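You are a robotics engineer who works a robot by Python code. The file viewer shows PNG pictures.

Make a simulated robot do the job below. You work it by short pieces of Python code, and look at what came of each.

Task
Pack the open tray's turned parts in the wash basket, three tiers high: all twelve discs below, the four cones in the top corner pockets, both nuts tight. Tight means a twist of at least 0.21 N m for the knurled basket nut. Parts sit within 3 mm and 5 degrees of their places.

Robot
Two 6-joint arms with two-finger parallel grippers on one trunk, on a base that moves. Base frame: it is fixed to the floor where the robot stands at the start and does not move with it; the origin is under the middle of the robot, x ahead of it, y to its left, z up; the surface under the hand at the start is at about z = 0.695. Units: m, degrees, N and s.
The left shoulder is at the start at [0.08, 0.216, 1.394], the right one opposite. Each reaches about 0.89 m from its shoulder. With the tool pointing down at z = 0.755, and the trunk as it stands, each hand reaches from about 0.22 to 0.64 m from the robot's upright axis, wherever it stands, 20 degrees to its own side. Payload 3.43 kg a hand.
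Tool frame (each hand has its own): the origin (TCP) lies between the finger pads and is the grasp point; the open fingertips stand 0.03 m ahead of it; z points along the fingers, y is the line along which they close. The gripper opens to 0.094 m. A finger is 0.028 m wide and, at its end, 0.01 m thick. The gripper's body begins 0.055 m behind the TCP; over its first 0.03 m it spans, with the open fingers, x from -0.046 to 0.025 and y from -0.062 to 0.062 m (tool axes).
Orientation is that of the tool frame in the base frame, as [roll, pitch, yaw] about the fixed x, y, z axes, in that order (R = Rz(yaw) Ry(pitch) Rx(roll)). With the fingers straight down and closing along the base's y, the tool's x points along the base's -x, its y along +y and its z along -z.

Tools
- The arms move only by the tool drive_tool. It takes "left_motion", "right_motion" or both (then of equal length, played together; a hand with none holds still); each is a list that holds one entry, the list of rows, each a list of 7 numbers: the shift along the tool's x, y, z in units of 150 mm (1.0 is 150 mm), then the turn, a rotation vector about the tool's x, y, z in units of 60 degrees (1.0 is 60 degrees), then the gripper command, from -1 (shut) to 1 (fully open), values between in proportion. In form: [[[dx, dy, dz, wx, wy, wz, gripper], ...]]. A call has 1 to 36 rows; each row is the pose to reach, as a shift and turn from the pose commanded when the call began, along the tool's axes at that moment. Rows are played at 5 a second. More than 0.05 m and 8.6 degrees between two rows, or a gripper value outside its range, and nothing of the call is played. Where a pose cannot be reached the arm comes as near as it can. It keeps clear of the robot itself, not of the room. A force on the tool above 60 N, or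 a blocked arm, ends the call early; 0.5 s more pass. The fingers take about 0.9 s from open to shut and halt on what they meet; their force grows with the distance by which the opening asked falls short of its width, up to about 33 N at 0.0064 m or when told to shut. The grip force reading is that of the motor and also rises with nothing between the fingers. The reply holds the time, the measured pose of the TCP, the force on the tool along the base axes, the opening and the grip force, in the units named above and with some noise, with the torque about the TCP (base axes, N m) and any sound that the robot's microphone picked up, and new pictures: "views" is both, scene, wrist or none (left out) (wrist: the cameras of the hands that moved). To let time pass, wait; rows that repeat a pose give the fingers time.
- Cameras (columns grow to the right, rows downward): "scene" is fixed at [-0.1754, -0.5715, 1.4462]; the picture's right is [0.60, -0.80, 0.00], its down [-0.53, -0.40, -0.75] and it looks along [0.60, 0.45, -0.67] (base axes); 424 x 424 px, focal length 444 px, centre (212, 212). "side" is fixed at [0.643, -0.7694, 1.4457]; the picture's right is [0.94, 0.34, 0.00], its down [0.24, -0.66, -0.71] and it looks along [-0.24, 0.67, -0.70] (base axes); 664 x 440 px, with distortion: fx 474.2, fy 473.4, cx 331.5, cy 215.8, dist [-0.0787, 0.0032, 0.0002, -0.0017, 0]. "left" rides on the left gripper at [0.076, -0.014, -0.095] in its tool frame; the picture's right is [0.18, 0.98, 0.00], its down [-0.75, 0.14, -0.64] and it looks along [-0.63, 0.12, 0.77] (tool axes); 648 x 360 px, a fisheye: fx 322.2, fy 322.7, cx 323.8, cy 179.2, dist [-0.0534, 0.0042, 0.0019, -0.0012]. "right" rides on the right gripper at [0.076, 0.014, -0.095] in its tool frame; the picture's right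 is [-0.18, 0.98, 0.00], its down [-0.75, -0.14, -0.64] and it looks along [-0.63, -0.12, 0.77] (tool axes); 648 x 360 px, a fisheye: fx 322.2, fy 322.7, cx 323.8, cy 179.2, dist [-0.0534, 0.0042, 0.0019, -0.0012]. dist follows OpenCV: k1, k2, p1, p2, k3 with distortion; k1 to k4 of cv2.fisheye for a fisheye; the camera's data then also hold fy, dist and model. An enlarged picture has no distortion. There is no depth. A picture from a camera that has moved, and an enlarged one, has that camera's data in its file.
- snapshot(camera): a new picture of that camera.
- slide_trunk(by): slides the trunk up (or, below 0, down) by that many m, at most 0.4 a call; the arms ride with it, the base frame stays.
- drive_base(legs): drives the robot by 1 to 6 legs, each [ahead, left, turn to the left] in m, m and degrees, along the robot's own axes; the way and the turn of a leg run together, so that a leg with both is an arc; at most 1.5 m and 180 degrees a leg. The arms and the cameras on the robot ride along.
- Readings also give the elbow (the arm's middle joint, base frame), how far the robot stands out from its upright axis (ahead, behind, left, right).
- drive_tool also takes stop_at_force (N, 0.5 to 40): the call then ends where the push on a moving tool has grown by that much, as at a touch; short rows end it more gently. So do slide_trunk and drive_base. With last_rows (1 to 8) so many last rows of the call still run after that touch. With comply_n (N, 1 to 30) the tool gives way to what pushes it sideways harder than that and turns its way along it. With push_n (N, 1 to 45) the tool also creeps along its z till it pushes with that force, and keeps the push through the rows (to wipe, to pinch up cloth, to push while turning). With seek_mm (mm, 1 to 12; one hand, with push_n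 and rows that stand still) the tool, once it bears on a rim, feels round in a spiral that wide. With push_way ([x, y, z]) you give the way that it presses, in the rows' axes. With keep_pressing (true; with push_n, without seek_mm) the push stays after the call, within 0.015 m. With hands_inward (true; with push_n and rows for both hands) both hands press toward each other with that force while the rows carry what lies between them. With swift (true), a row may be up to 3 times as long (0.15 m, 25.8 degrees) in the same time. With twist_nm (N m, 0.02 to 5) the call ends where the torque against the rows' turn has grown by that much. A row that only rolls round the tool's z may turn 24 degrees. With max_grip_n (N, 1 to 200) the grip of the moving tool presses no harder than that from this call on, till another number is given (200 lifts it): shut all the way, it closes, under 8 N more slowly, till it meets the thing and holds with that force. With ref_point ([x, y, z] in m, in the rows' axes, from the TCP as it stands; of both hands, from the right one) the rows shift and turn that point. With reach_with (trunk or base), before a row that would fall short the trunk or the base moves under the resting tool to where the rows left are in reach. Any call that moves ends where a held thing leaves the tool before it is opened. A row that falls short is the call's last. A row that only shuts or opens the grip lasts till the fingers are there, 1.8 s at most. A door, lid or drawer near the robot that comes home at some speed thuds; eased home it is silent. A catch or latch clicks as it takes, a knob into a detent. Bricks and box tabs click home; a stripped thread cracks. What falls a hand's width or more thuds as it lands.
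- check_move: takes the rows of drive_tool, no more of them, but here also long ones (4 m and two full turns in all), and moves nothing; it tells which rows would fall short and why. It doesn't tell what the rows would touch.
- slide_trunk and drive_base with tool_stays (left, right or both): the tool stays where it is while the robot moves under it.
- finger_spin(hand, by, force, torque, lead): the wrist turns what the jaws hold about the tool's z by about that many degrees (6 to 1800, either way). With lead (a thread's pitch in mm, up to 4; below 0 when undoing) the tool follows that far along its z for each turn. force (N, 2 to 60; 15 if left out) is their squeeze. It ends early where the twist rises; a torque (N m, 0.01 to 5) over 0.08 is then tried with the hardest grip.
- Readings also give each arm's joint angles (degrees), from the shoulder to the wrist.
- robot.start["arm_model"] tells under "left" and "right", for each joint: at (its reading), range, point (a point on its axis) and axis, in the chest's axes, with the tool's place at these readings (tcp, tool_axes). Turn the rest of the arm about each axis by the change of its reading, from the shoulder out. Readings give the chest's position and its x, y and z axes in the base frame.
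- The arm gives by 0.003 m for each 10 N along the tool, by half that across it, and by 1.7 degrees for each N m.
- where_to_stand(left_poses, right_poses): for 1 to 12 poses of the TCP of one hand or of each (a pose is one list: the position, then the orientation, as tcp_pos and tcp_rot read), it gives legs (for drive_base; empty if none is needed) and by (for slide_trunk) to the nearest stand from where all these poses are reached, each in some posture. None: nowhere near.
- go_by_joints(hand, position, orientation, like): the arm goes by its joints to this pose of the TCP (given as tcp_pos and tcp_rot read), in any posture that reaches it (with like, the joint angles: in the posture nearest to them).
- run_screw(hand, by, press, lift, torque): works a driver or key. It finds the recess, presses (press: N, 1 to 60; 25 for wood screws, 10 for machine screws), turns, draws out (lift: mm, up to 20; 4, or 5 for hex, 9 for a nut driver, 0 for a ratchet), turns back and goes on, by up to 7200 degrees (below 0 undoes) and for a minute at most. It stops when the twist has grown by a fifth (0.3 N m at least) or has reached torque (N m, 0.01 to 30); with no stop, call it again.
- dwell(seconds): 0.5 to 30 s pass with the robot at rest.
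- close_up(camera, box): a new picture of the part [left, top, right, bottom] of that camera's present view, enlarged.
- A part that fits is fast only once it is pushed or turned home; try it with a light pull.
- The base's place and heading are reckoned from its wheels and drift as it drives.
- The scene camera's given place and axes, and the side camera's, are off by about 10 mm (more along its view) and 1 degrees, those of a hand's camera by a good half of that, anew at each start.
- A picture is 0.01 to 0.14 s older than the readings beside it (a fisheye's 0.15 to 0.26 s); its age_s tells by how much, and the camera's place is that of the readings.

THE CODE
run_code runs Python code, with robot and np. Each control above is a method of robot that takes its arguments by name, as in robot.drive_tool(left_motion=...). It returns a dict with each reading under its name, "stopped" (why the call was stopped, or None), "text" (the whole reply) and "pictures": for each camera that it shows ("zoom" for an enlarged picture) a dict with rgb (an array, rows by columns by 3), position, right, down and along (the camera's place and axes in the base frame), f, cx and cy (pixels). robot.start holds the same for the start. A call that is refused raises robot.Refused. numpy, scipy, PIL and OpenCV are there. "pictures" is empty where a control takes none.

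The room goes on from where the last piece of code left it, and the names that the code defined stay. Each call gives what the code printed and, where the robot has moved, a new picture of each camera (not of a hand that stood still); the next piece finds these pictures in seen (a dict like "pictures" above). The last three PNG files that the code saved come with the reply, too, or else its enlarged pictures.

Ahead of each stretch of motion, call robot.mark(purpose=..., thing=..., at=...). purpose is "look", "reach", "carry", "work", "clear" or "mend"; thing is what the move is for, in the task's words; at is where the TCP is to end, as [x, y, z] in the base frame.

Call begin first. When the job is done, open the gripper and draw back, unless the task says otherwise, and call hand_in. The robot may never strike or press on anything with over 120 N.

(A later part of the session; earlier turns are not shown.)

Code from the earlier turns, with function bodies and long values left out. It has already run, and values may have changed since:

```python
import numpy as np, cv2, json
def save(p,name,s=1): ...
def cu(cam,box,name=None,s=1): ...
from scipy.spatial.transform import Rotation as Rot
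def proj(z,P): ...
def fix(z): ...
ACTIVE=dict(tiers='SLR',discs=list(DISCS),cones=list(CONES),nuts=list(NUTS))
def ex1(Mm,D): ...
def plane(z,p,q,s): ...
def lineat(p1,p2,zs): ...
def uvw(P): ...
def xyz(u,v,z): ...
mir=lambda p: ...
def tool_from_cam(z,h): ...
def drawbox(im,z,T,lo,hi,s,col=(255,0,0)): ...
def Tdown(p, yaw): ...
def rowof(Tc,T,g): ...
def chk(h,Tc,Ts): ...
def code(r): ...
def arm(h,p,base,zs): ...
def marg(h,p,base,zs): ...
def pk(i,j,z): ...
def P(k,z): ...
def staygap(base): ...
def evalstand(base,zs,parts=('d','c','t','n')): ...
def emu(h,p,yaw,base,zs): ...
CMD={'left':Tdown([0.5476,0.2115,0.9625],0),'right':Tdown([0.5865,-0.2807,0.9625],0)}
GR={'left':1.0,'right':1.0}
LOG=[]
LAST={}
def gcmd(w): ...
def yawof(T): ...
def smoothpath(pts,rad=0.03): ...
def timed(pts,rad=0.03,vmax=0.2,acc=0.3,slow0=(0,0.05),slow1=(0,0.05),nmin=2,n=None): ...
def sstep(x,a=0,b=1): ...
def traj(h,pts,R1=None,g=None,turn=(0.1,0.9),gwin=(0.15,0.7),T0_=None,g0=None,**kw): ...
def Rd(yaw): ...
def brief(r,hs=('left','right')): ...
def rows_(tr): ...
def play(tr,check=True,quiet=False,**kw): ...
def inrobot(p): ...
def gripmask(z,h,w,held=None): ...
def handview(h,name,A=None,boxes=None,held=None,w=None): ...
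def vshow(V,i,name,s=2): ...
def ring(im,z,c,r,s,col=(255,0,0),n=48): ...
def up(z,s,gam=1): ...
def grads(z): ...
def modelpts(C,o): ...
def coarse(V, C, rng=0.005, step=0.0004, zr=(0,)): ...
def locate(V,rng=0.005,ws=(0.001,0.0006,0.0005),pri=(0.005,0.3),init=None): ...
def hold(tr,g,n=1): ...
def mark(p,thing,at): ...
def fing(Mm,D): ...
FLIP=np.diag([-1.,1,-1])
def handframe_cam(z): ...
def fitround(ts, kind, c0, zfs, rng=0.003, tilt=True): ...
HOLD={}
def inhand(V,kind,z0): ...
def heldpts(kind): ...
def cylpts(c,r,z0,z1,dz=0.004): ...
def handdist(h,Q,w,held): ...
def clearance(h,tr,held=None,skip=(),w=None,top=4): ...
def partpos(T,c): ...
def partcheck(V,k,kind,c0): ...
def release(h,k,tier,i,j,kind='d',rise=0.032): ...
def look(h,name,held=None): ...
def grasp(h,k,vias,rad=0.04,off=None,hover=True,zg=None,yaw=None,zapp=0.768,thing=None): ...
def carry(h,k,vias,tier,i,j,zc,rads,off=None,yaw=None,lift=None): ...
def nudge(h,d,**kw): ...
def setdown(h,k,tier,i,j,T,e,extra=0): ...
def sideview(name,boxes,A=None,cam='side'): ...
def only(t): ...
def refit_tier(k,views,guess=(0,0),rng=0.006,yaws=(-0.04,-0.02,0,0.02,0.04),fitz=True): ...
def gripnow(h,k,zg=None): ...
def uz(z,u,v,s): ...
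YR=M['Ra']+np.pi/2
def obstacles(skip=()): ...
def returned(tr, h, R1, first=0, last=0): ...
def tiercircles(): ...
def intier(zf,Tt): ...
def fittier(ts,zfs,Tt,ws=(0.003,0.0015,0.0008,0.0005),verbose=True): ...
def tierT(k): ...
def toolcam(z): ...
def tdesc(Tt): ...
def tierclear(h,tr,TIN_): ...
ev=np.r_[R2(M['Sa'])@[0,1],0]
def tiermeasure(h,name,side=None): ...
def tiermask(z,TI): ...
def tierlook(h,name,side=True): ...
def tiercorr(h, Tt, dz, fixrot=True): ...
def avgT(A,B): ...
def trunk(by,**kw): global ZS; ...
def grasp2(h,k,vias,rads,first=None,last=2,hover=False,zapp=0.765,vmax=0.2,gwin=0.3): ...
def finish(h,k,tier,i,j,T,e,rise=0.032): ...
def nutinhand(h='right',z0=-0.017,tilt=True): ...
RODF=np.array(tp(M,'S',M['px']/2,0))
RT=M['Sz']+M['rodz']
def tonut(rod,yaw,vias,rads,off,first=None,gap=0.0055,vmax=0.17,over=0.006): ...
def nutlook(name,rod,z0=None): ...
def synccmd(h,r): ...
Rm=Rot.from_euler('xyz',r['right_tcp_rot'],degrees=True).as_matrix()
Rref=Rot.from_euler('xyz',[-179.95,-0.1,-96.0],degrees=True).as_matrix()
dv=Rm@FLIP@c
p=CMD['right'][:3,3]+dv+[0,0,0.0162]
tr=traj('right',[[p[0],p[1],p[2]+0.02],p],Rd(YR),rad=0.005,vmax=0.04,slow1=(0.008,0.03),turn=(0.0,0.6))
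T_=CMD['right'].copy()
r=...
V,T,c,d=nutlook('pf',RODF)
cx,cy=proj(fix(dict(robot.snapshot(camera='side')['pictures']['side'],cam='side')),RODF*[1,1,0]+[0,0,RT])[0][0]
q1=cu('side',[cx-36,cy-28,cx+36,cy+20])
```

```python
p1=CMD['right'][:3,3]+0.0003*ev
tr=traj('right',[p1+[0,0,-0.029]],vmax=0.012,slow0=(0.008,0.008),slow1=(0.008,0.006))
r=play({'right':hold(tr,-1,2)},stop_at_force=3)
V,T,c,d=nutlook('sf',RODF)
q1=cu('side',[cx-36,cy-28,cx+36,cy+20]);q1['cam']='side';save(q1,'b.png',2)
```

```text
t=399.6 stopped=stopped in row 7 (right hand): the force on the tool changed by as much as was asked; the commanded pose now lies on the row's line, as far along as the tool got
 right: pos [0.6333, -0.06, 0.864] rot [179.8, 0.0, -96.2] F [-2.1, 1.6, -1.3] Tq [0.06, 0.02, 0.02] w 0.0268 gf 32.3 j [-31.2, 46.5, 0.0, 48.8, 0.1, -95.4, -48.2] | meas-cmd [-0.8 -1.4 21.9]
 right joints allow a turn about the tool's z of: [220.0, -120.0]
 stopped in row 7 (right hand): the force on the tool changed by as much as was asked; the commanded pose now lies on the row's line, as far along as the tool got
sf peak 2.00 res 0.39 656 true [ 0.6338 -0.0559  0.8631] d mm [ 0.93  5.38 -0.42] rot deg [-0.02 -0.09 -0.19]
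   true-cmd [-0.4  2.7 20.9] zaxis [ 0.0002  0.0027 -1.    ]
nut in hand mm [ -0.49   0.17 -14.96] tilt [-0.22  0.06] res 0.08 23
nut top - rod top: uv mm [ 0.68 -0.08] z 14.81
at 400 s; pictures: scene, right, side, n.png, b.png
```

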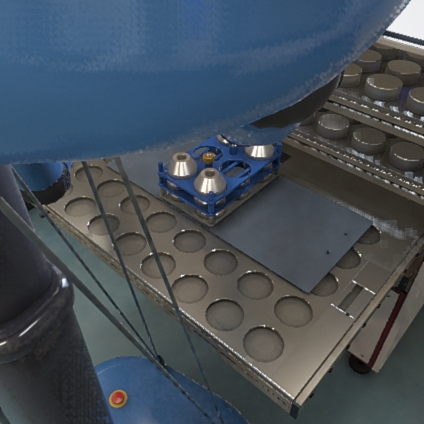

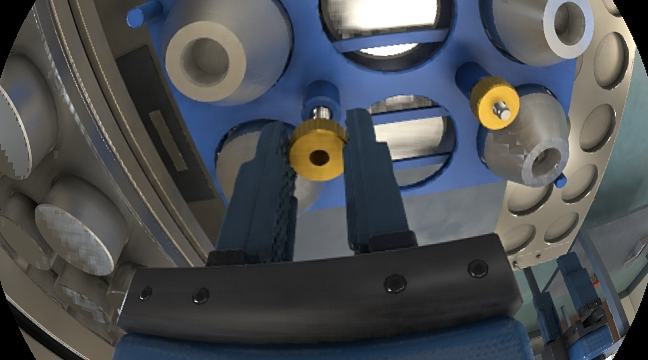

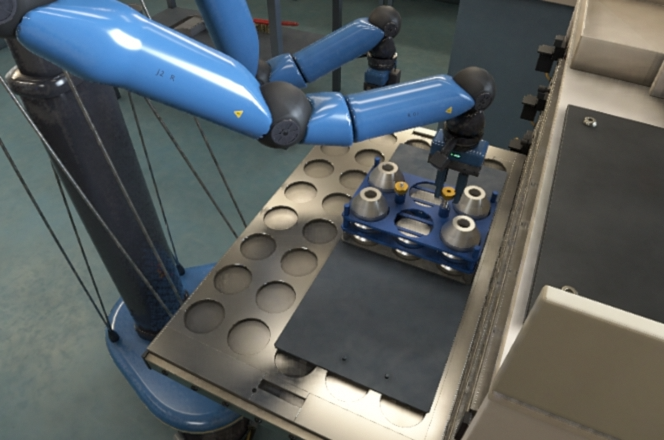

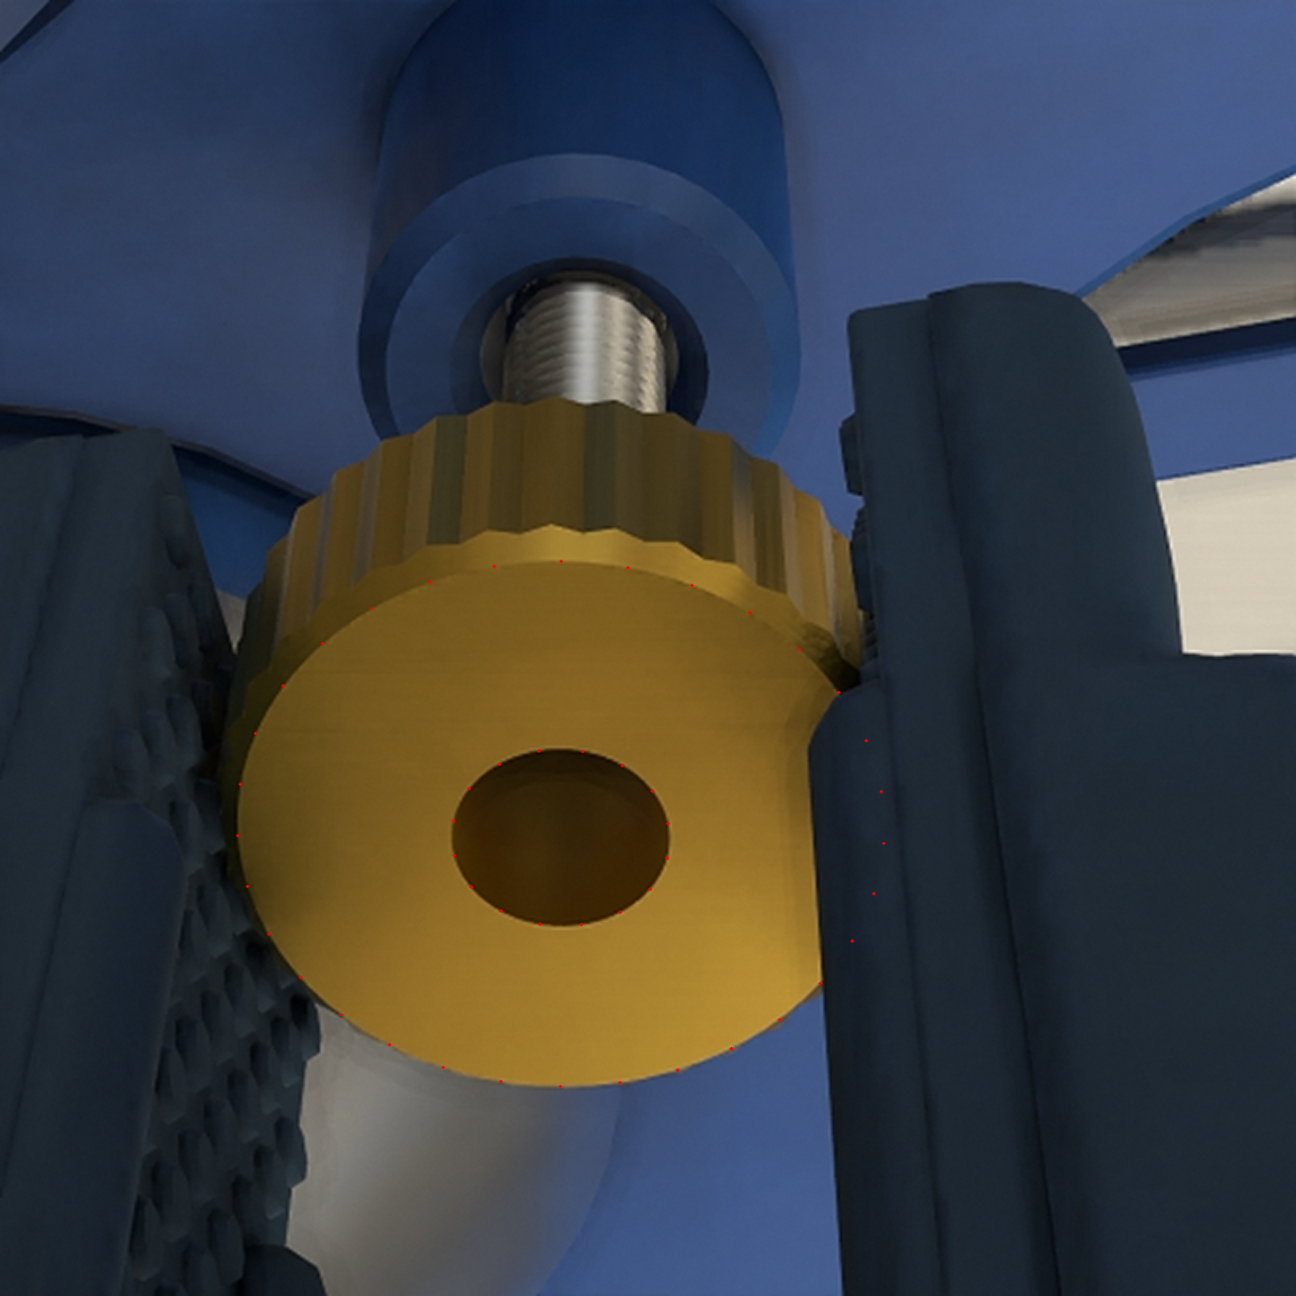

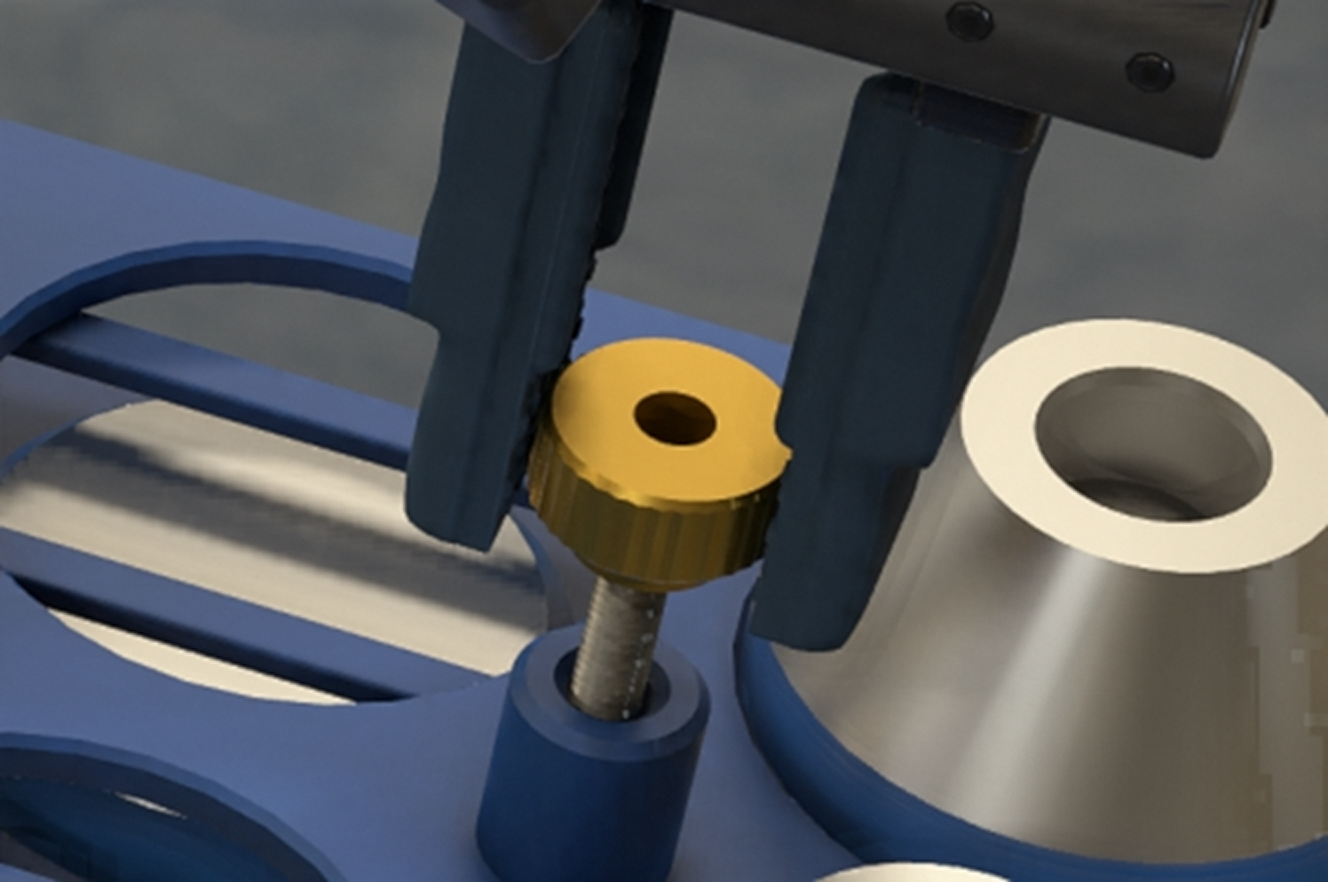

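```python
CMD['right'][2,3]=T[2,3]+0.0005
p1=CMD['right'][:3,3]+[-0.0005,0.0004,0]
tr=traj('right',[p1+[0,0,-0.001],p1+[0,0,-0.0215]],rad=0.0005,vmax=0.01,slow1=(0.008,0.006))
r=play({'right':hold(tr,-1,2)},stop_at_force=4)
V,T,c,d=nutlook('tf',RODF)
q1=cu('side',[cx-36,cy-28,cx+36,cy+20]);q1['cam']='side';save(q1,'b.png',2)
```

```text
t=401.4 stopped=stopped in row 7 (right hand): the force on the tool changed by as much as was asked; the commanded pose now lies on the row's line, as far along as the tool got
 right: pos [0.6321, -0.0617, 0.8552] rot [179.9, 0.0, -96.2] F [0.0, 0.6, -0.7] Tq [0.03, 0.01, 0.0] w 0.0268 gf 33.0 j [-31.3, 46.5, 0.0, 47.3, 0.0, -93.7, -48.1] | meas-cmd [-1.5 -3.5 13.1]
 right joints allow a turn about the tool's z of: [220.0, -120.0]
 stopped in row 7 (right hand): the force on the tool changed by as much as was asked; the commanded pose now lies on the row's line, as far along as the tool got
tf peak 1.94 res 0.41 629 true [ 0.6332 -0.0561  0.8537] d mm [ 1.13  5.94 -0.37] rot deg [-0.07 -0.17 -0.17]
   true-cmd [-0.4  2.1 11.7] zaxis [ 0.0026  0.0017 -1.    ]
nut in hand mm [ -0.52   0.17 -14.9 ] tilt [-0.19  0.13] res 0.08 23
nut top - rod top: uv mm [ 0.22 -0.36] z 5.52
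at 401 s; pictures: scene, right, side, n.png, b.png
```

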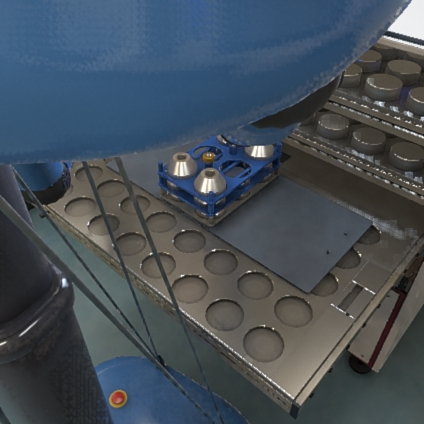

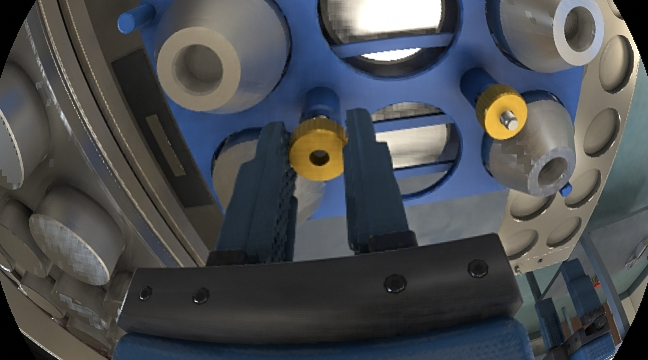

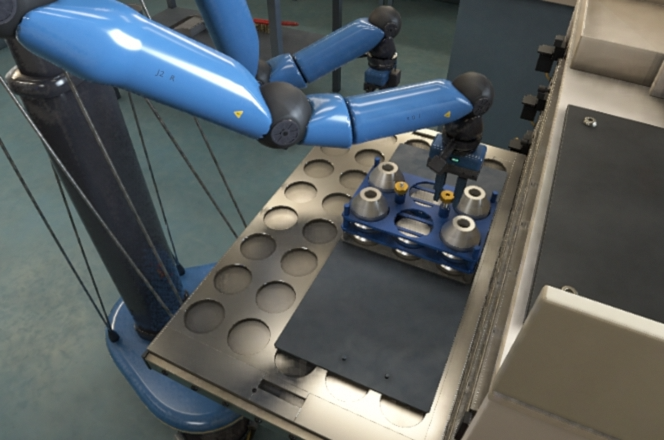

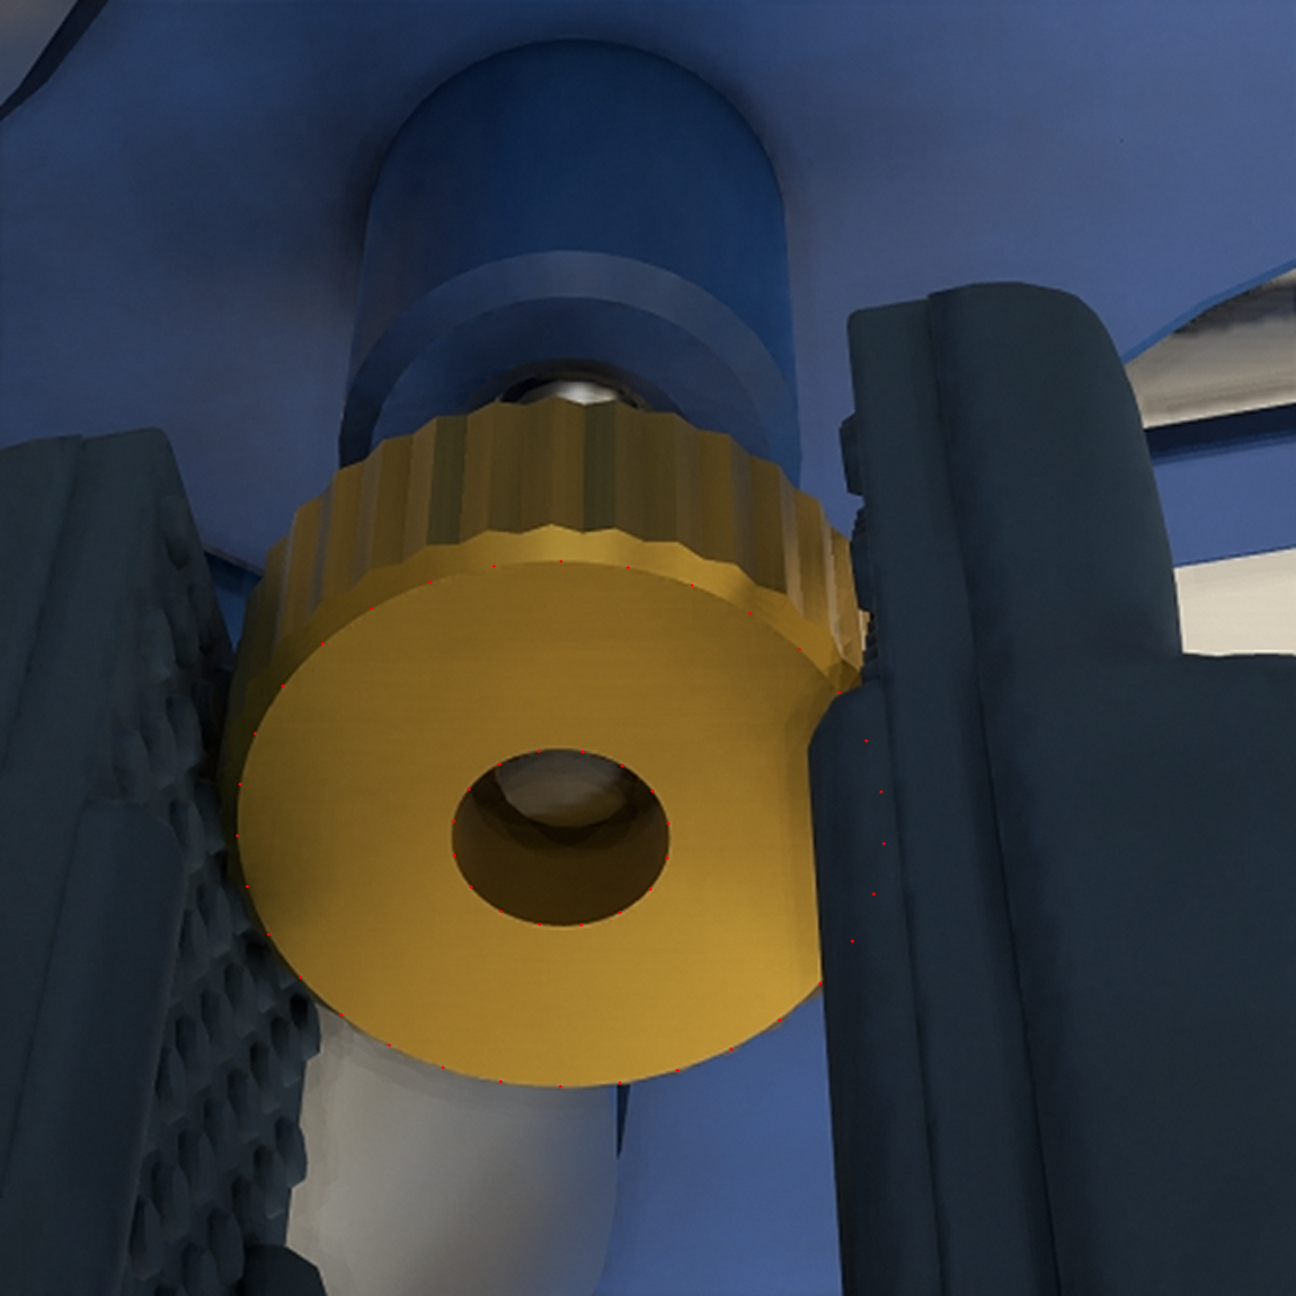

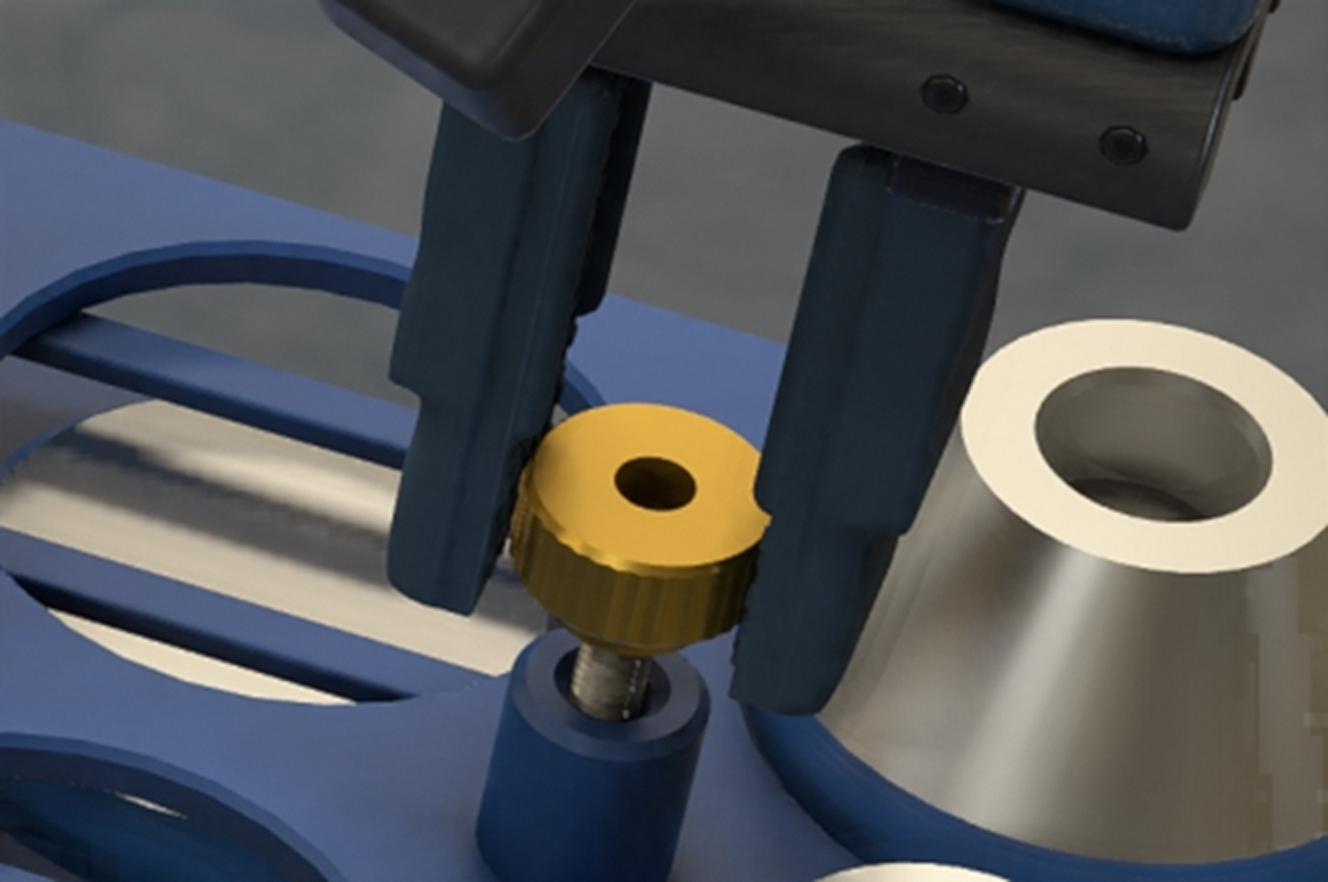

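```python
CMD['right'][2,3]=T[2,3]+0.0005
p1=CMD['right'][:3,3]+[0,0.0002,0]
tr=traj('right',[p1+[0,0,-0.012]],vmax=0.007)
r=play({'right':hold(tr,-1,2)},stop_at_force=4)
V,T,c,d=nutlook('uf',RODF)
q1=cu('side',[cx-36,cy-28,cx+36,cy+20]);q1['cam']='side';save(q1,'b.png',2)
```

```text
t=403.7 stopped=stopped in row 9 (right hand): the force on the tool changed by as much as was asked; the commanded pose now lies on the row's line, as far along as the tool got
 right: pos [0.6331, -0.0616, 0.8462] rot [179.9, 0.0, -96.1] F [-1.3, 2.3, 0.0] Tq [0.03, 0.12, 0.03] w 0.0268 gf 33.2 j [-31.2, 46.9, 0.0, 45.0, 0.1, -92.0, -48.2] | meas-cmd [-0.5 -3.6  4. ]
 right joints allow a turn about the tool's z of: [220.0, -120.0]
 stopped in row 9 (right hand): the force on the tool changed by as much as was asked; the commanded pose now lies on the row's line, as far along as the tool got
uf peak 1.89 res 0.39 614 true [ 0.6333 -0.0555  0.8457] d mm [ 0.3   6.16 -0.67] rot deg [ 0.   -0.17 -0.07]
   true-cmd [-0.3  2.5  3.4] zaxis [-0.0006  0.0028 -1.    ]
nut in hand mm [ -0.4    0.17 -15.07] tilt [-0.16  0.13] res 0.11 23
nut top - rod top: uv mm [0.18 0.36] z -2.72
at 404 s; pictures: scene, right, side, n.png, b.png
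```

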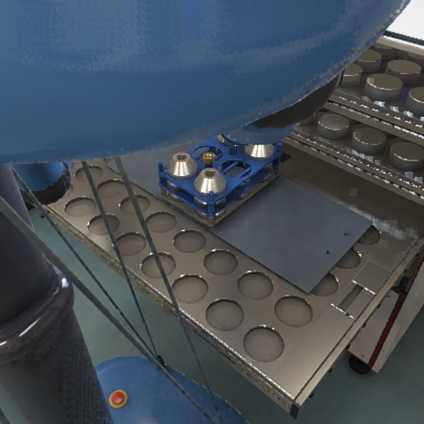

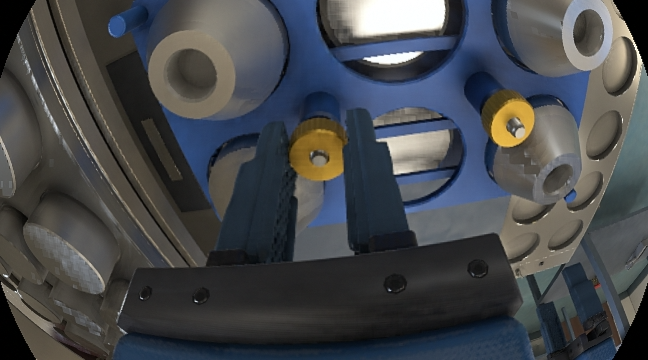

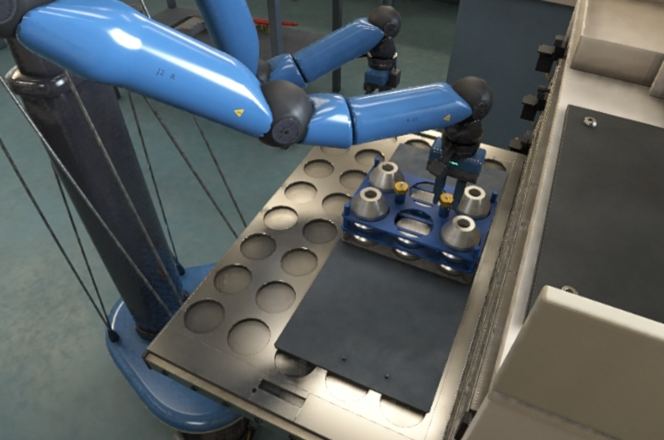

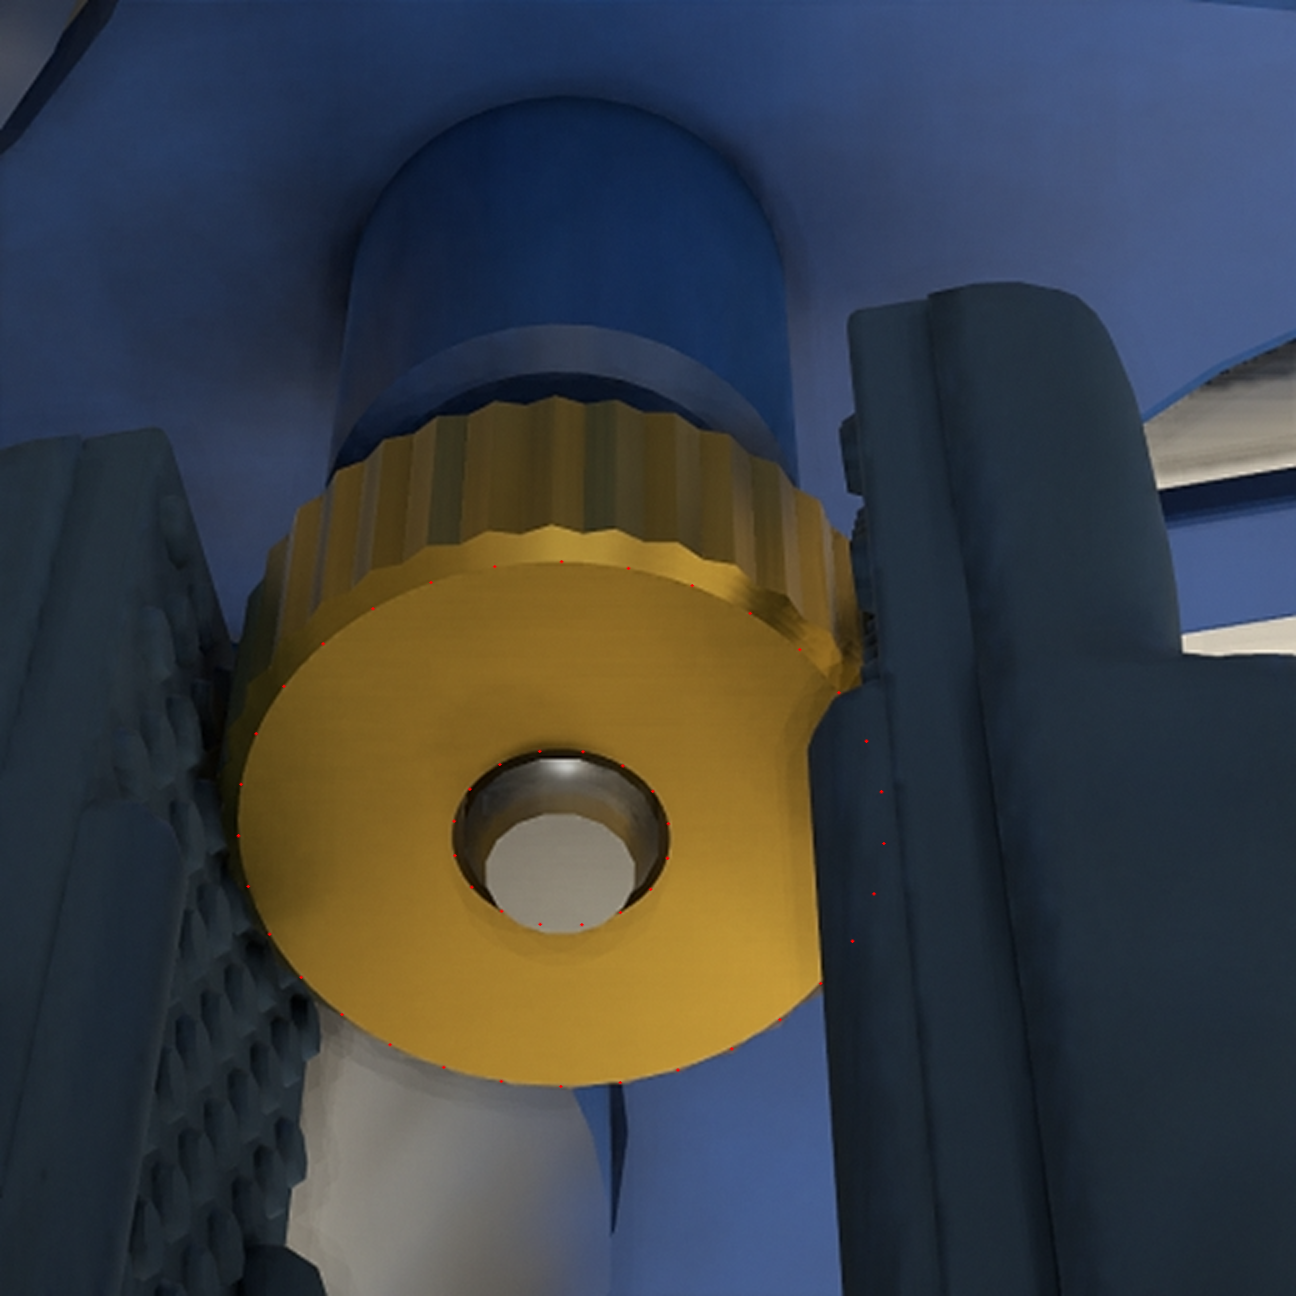

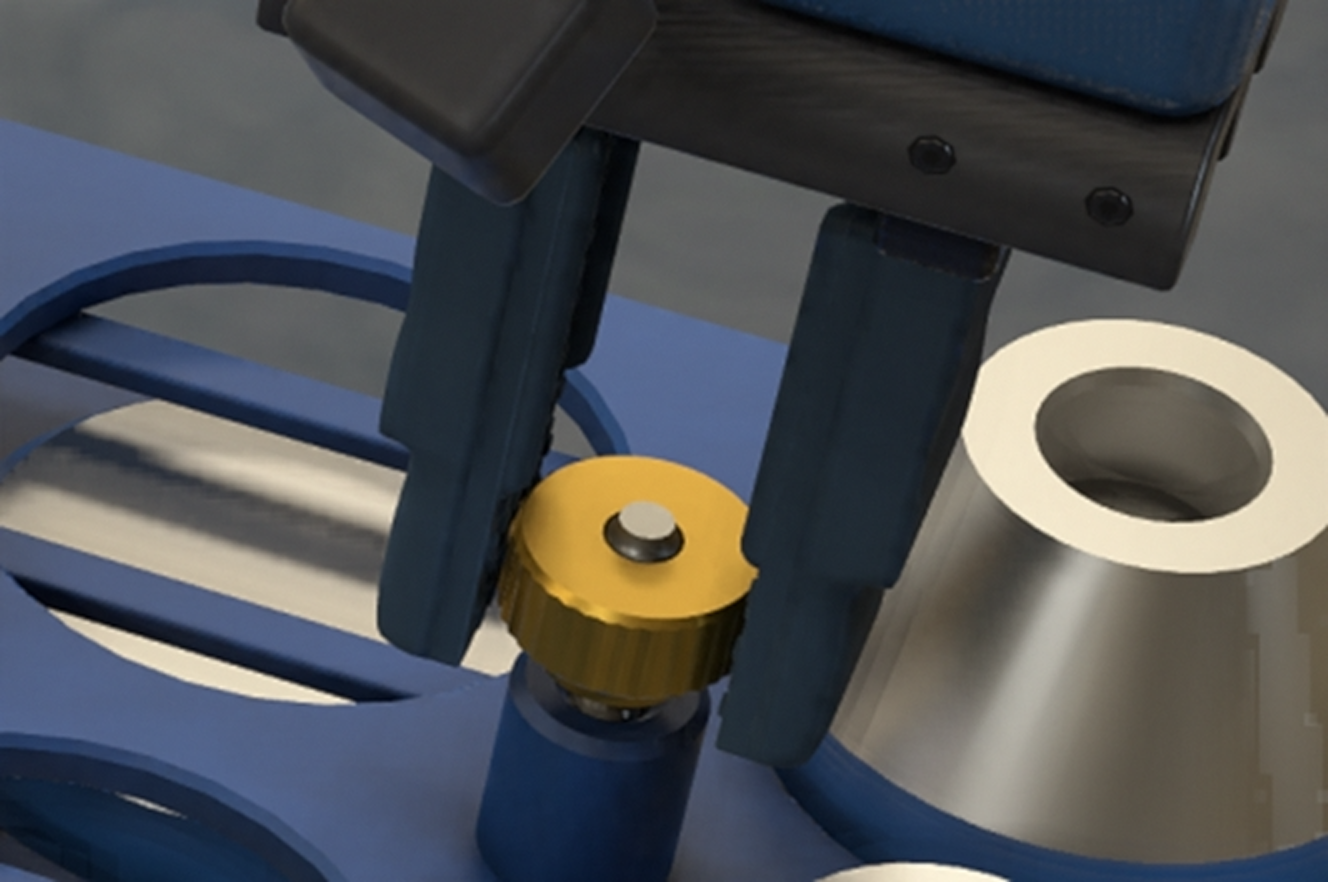

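```python
mark('work','nut',[RODF[0],RODF[1],0.841])
r=robot.finger_spin(hand='right',by=1800,lead=1.25,torque=0.28,force=15);LAST['r']=r;LOG.append(r)
print(r['stopped'],{k:r[k] for k in r if k not in robot.start and k!='text'});brief(r,['right'])
CMD['right']=synccmd('right',r);GR['right']=gcmd(r['right_width'])
V,T,c,d=nutlook('vf',RODF,z0=-0.015)
q1=cu('side',[cx-36,cy-24,cx+36,cy+24]);q1['cam']='side';save(q1,'b.png',2)
```

```text
None {'left_mean force': [0.28, -0.05, 0.01], 'right_mean force': [-0.1, -0.15, 0.23], 'fingers rolled': 1100.0, 'strokes': 7}
t=462.6 stopped=None
 right: pos [0.6339, -0.0597, 0.8431] rot [-179.8, -0.3, 63.7] F [0.2, 0.0, 0.3] Tq [0.02, 0.04, 0.0] w 0.0425 gf 0.1 j [-31.2, 46.7, 0.0, 44.6, 0.4, -91.1, 152.2] | meas-cmd [ 0.3 -1.7  0.9]
 left_mean force: [0.28, -0.05, 0.01]
 right_mean force: [-0.1, -0.15, 0.23]
 fingers rolled: 1100.0
 strokes: 7
vf peak 2.52 res 0.28 343 true [ 0.6332 -0.0563  0.8416] d mm [-1.25  4.29 -0.97] rot deg [ 0.03  0.2  -0.09]
   true-cmd [-1.9 -0.6 -1.2] zaxis [-0.0046  0.0056 -1.    ]
nut in hand mm [  0.05  -0.06 -15.02] tilt [ 0.13 -0.22] res 0.17 30
nut top - rod top: uv mm [ 0.23 -0.06] z -6.76
at 463 s; pictures: scene, right, side, n.png, b.png
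```

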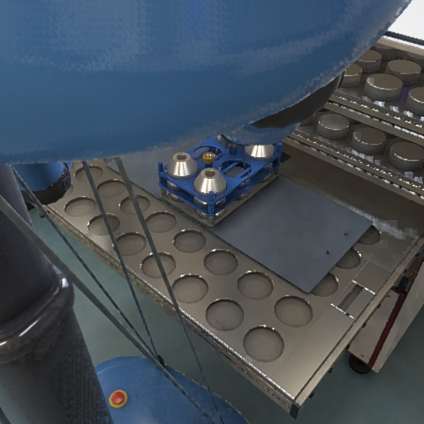

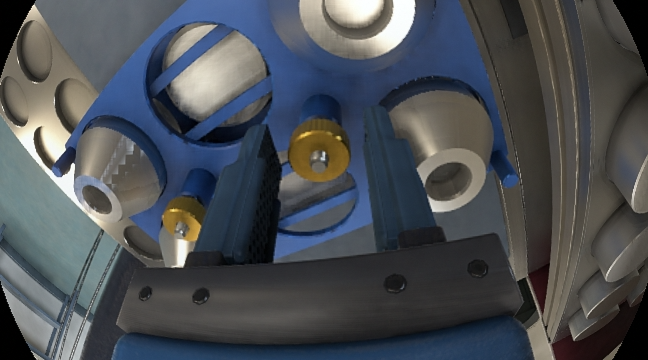

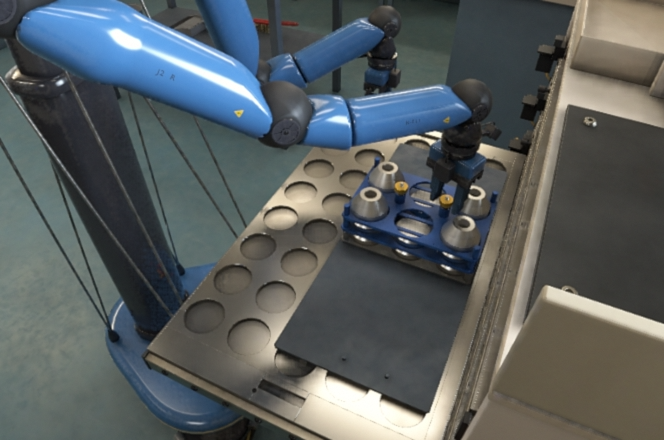

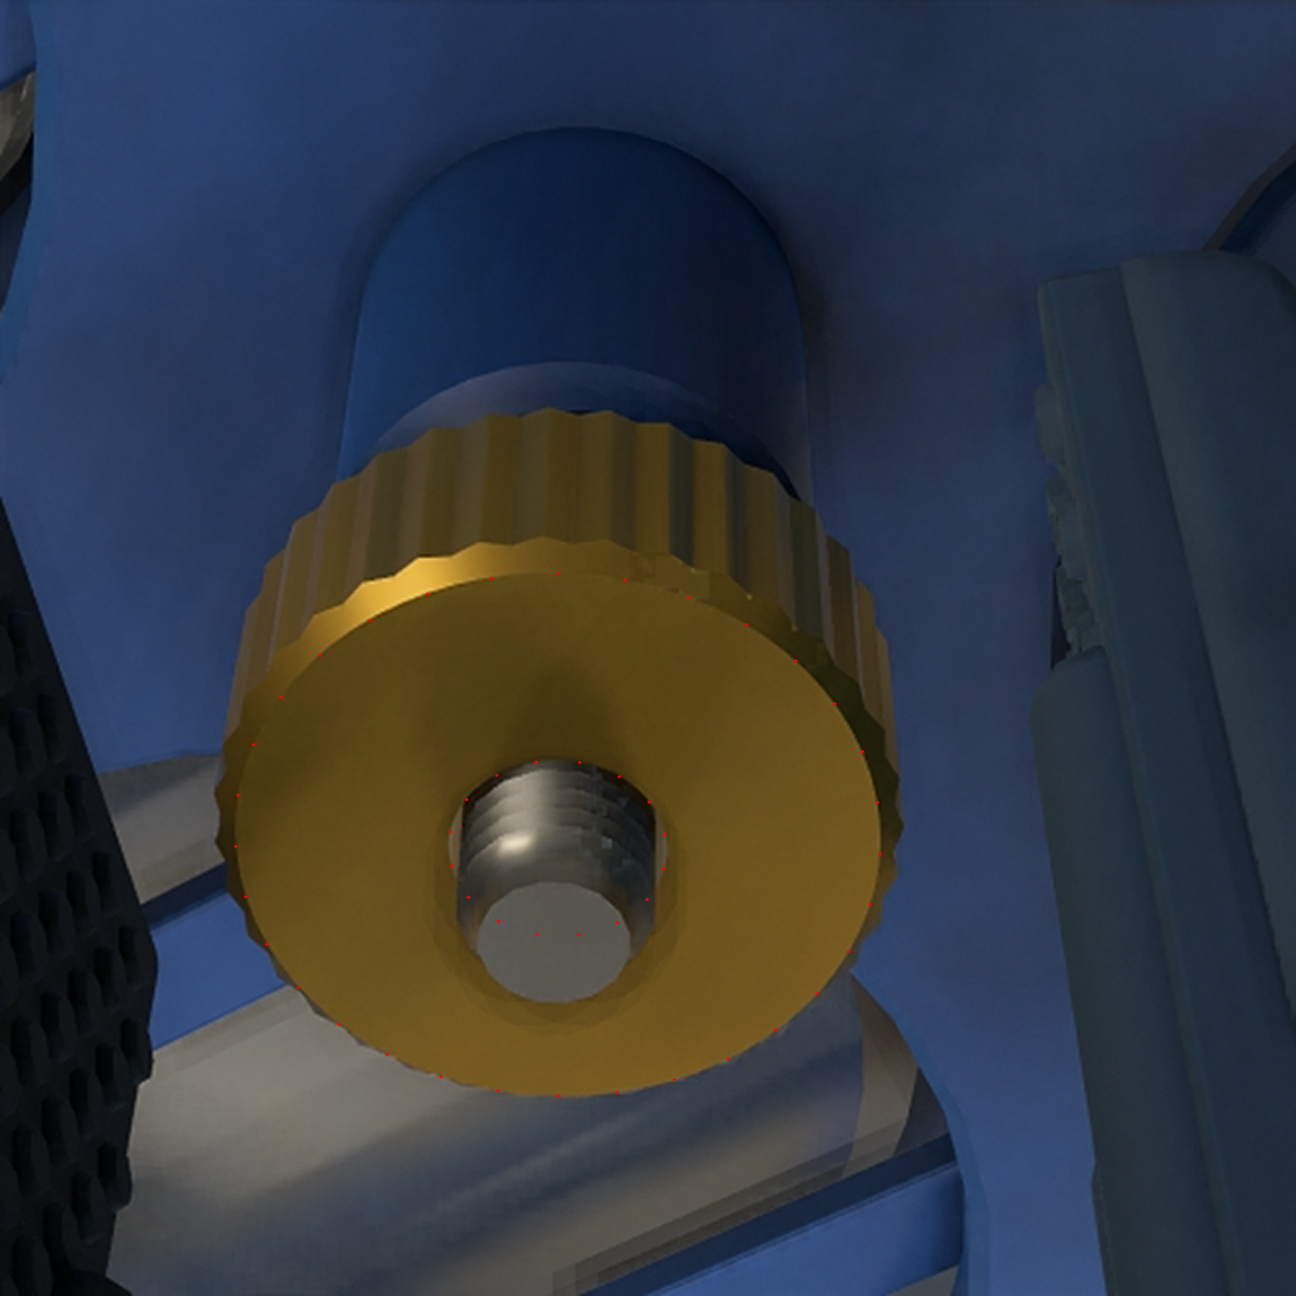

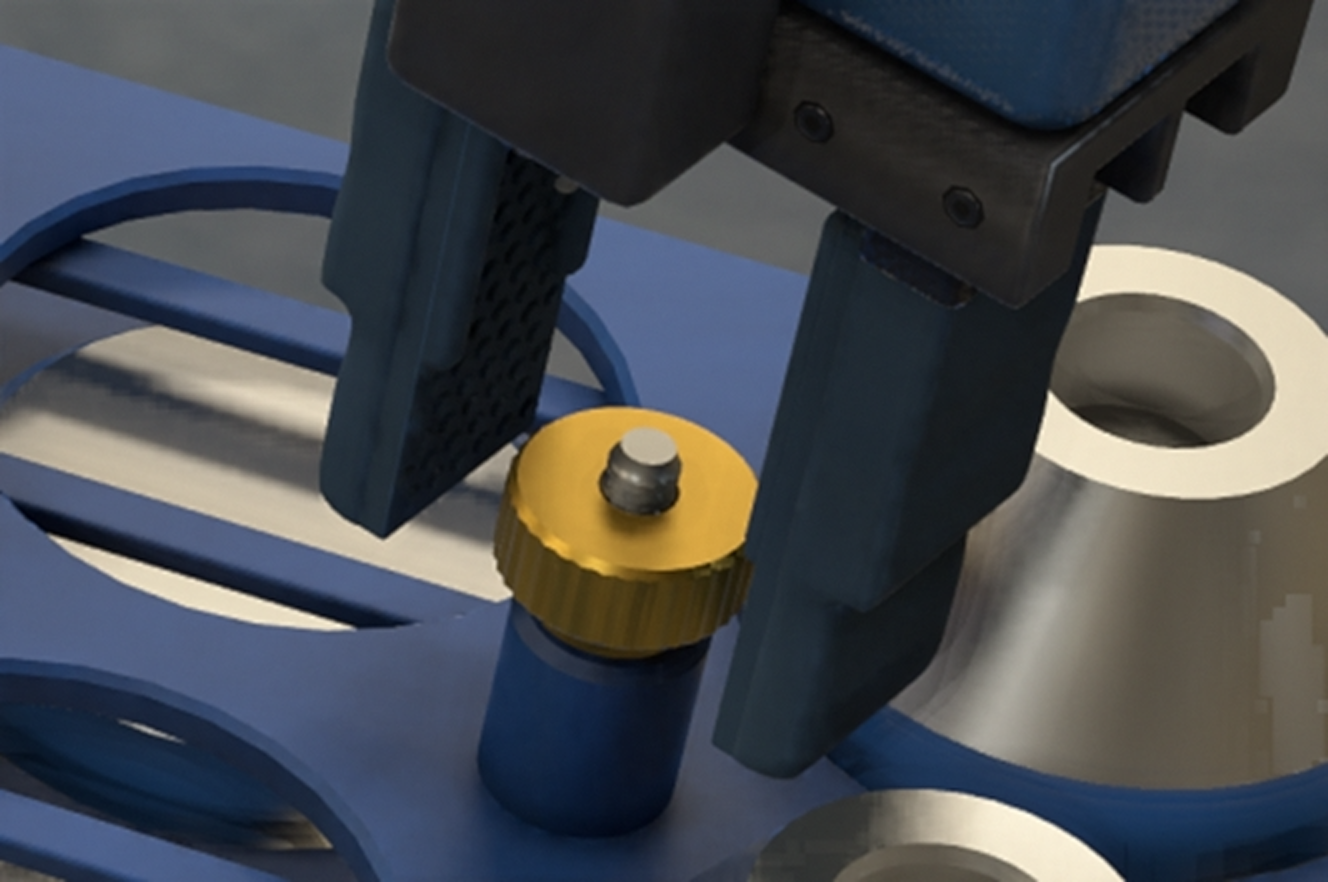

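```python
mark('work','nut',[RODF[0],RODF[1],0.840])
r=robot.finger_spin(hand='right',by=1080,lead=1.25,torque=0.29,force=15);LAST['r']=r;LOG.append(r)
print(r['stopped'],{k:r[k] for k in r if k not in robot.start and k!='text'});brief(r,['right'])
CMD['right']=synccmd('right',r);GR['right']=gcmd(r['right_width'])
V,T,c,d=nutlook('wf',RODF,z0=-0.014)
q1=cu('side',[cx-36,cy-24,cx+36,cy+24]);q1['cam']='side';save(q1,'b.png',2)
```

```text
the twist at the wrist rose to the torque asked for {'left_mean force': [-0.01, 0.11, 0.21], 'right_mean force': [-0.23, 0.04, 0.02], 'fingers rolled': 511.0, 'strokes': 5}
t=508.5 stopped=the twist at the wrist rose to the torque asked for
 right: pos [0.6327, -0.0607, 0.8397] rot [179.9, -0.2, 92.5] F [0.4, 0.0, -0.6] Tq [-0.02, -0.04, 0.01] w 0.0425 gf 0.1 j [-31.3, 46.9, 0.0, 43.8, 0.1, -90.5, 123.2] | meas-cmd [-2.4 -5.  -3.1]
 left_mean force: [-0.01, 0.11, 0.21]
 right_mean force: [-0.23, 0.04, 0.02]
 fingers rolled: 511.0
 strokes: 5
wf peak 2.33 res 0.33 351 true [ 0.6333 -0.0559  0.8389] d mm [0.36 4.44 0.1 ] rot deg [ 0.09 -0.04 -0.01]
   true-cmd [-0.6  0.8 -0.5] zaxis [ 0.0008  0.0017 -1.    ]
nut in hand mm [  0.43  -0.19 -13.52] tilt [-0.   -0.18] res 0.19 28
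nut top - rod top: uv mm [ 0.33 -0.11] z -7.94
at 509 s; pictures: scene, right, side, n.png, b.png
```

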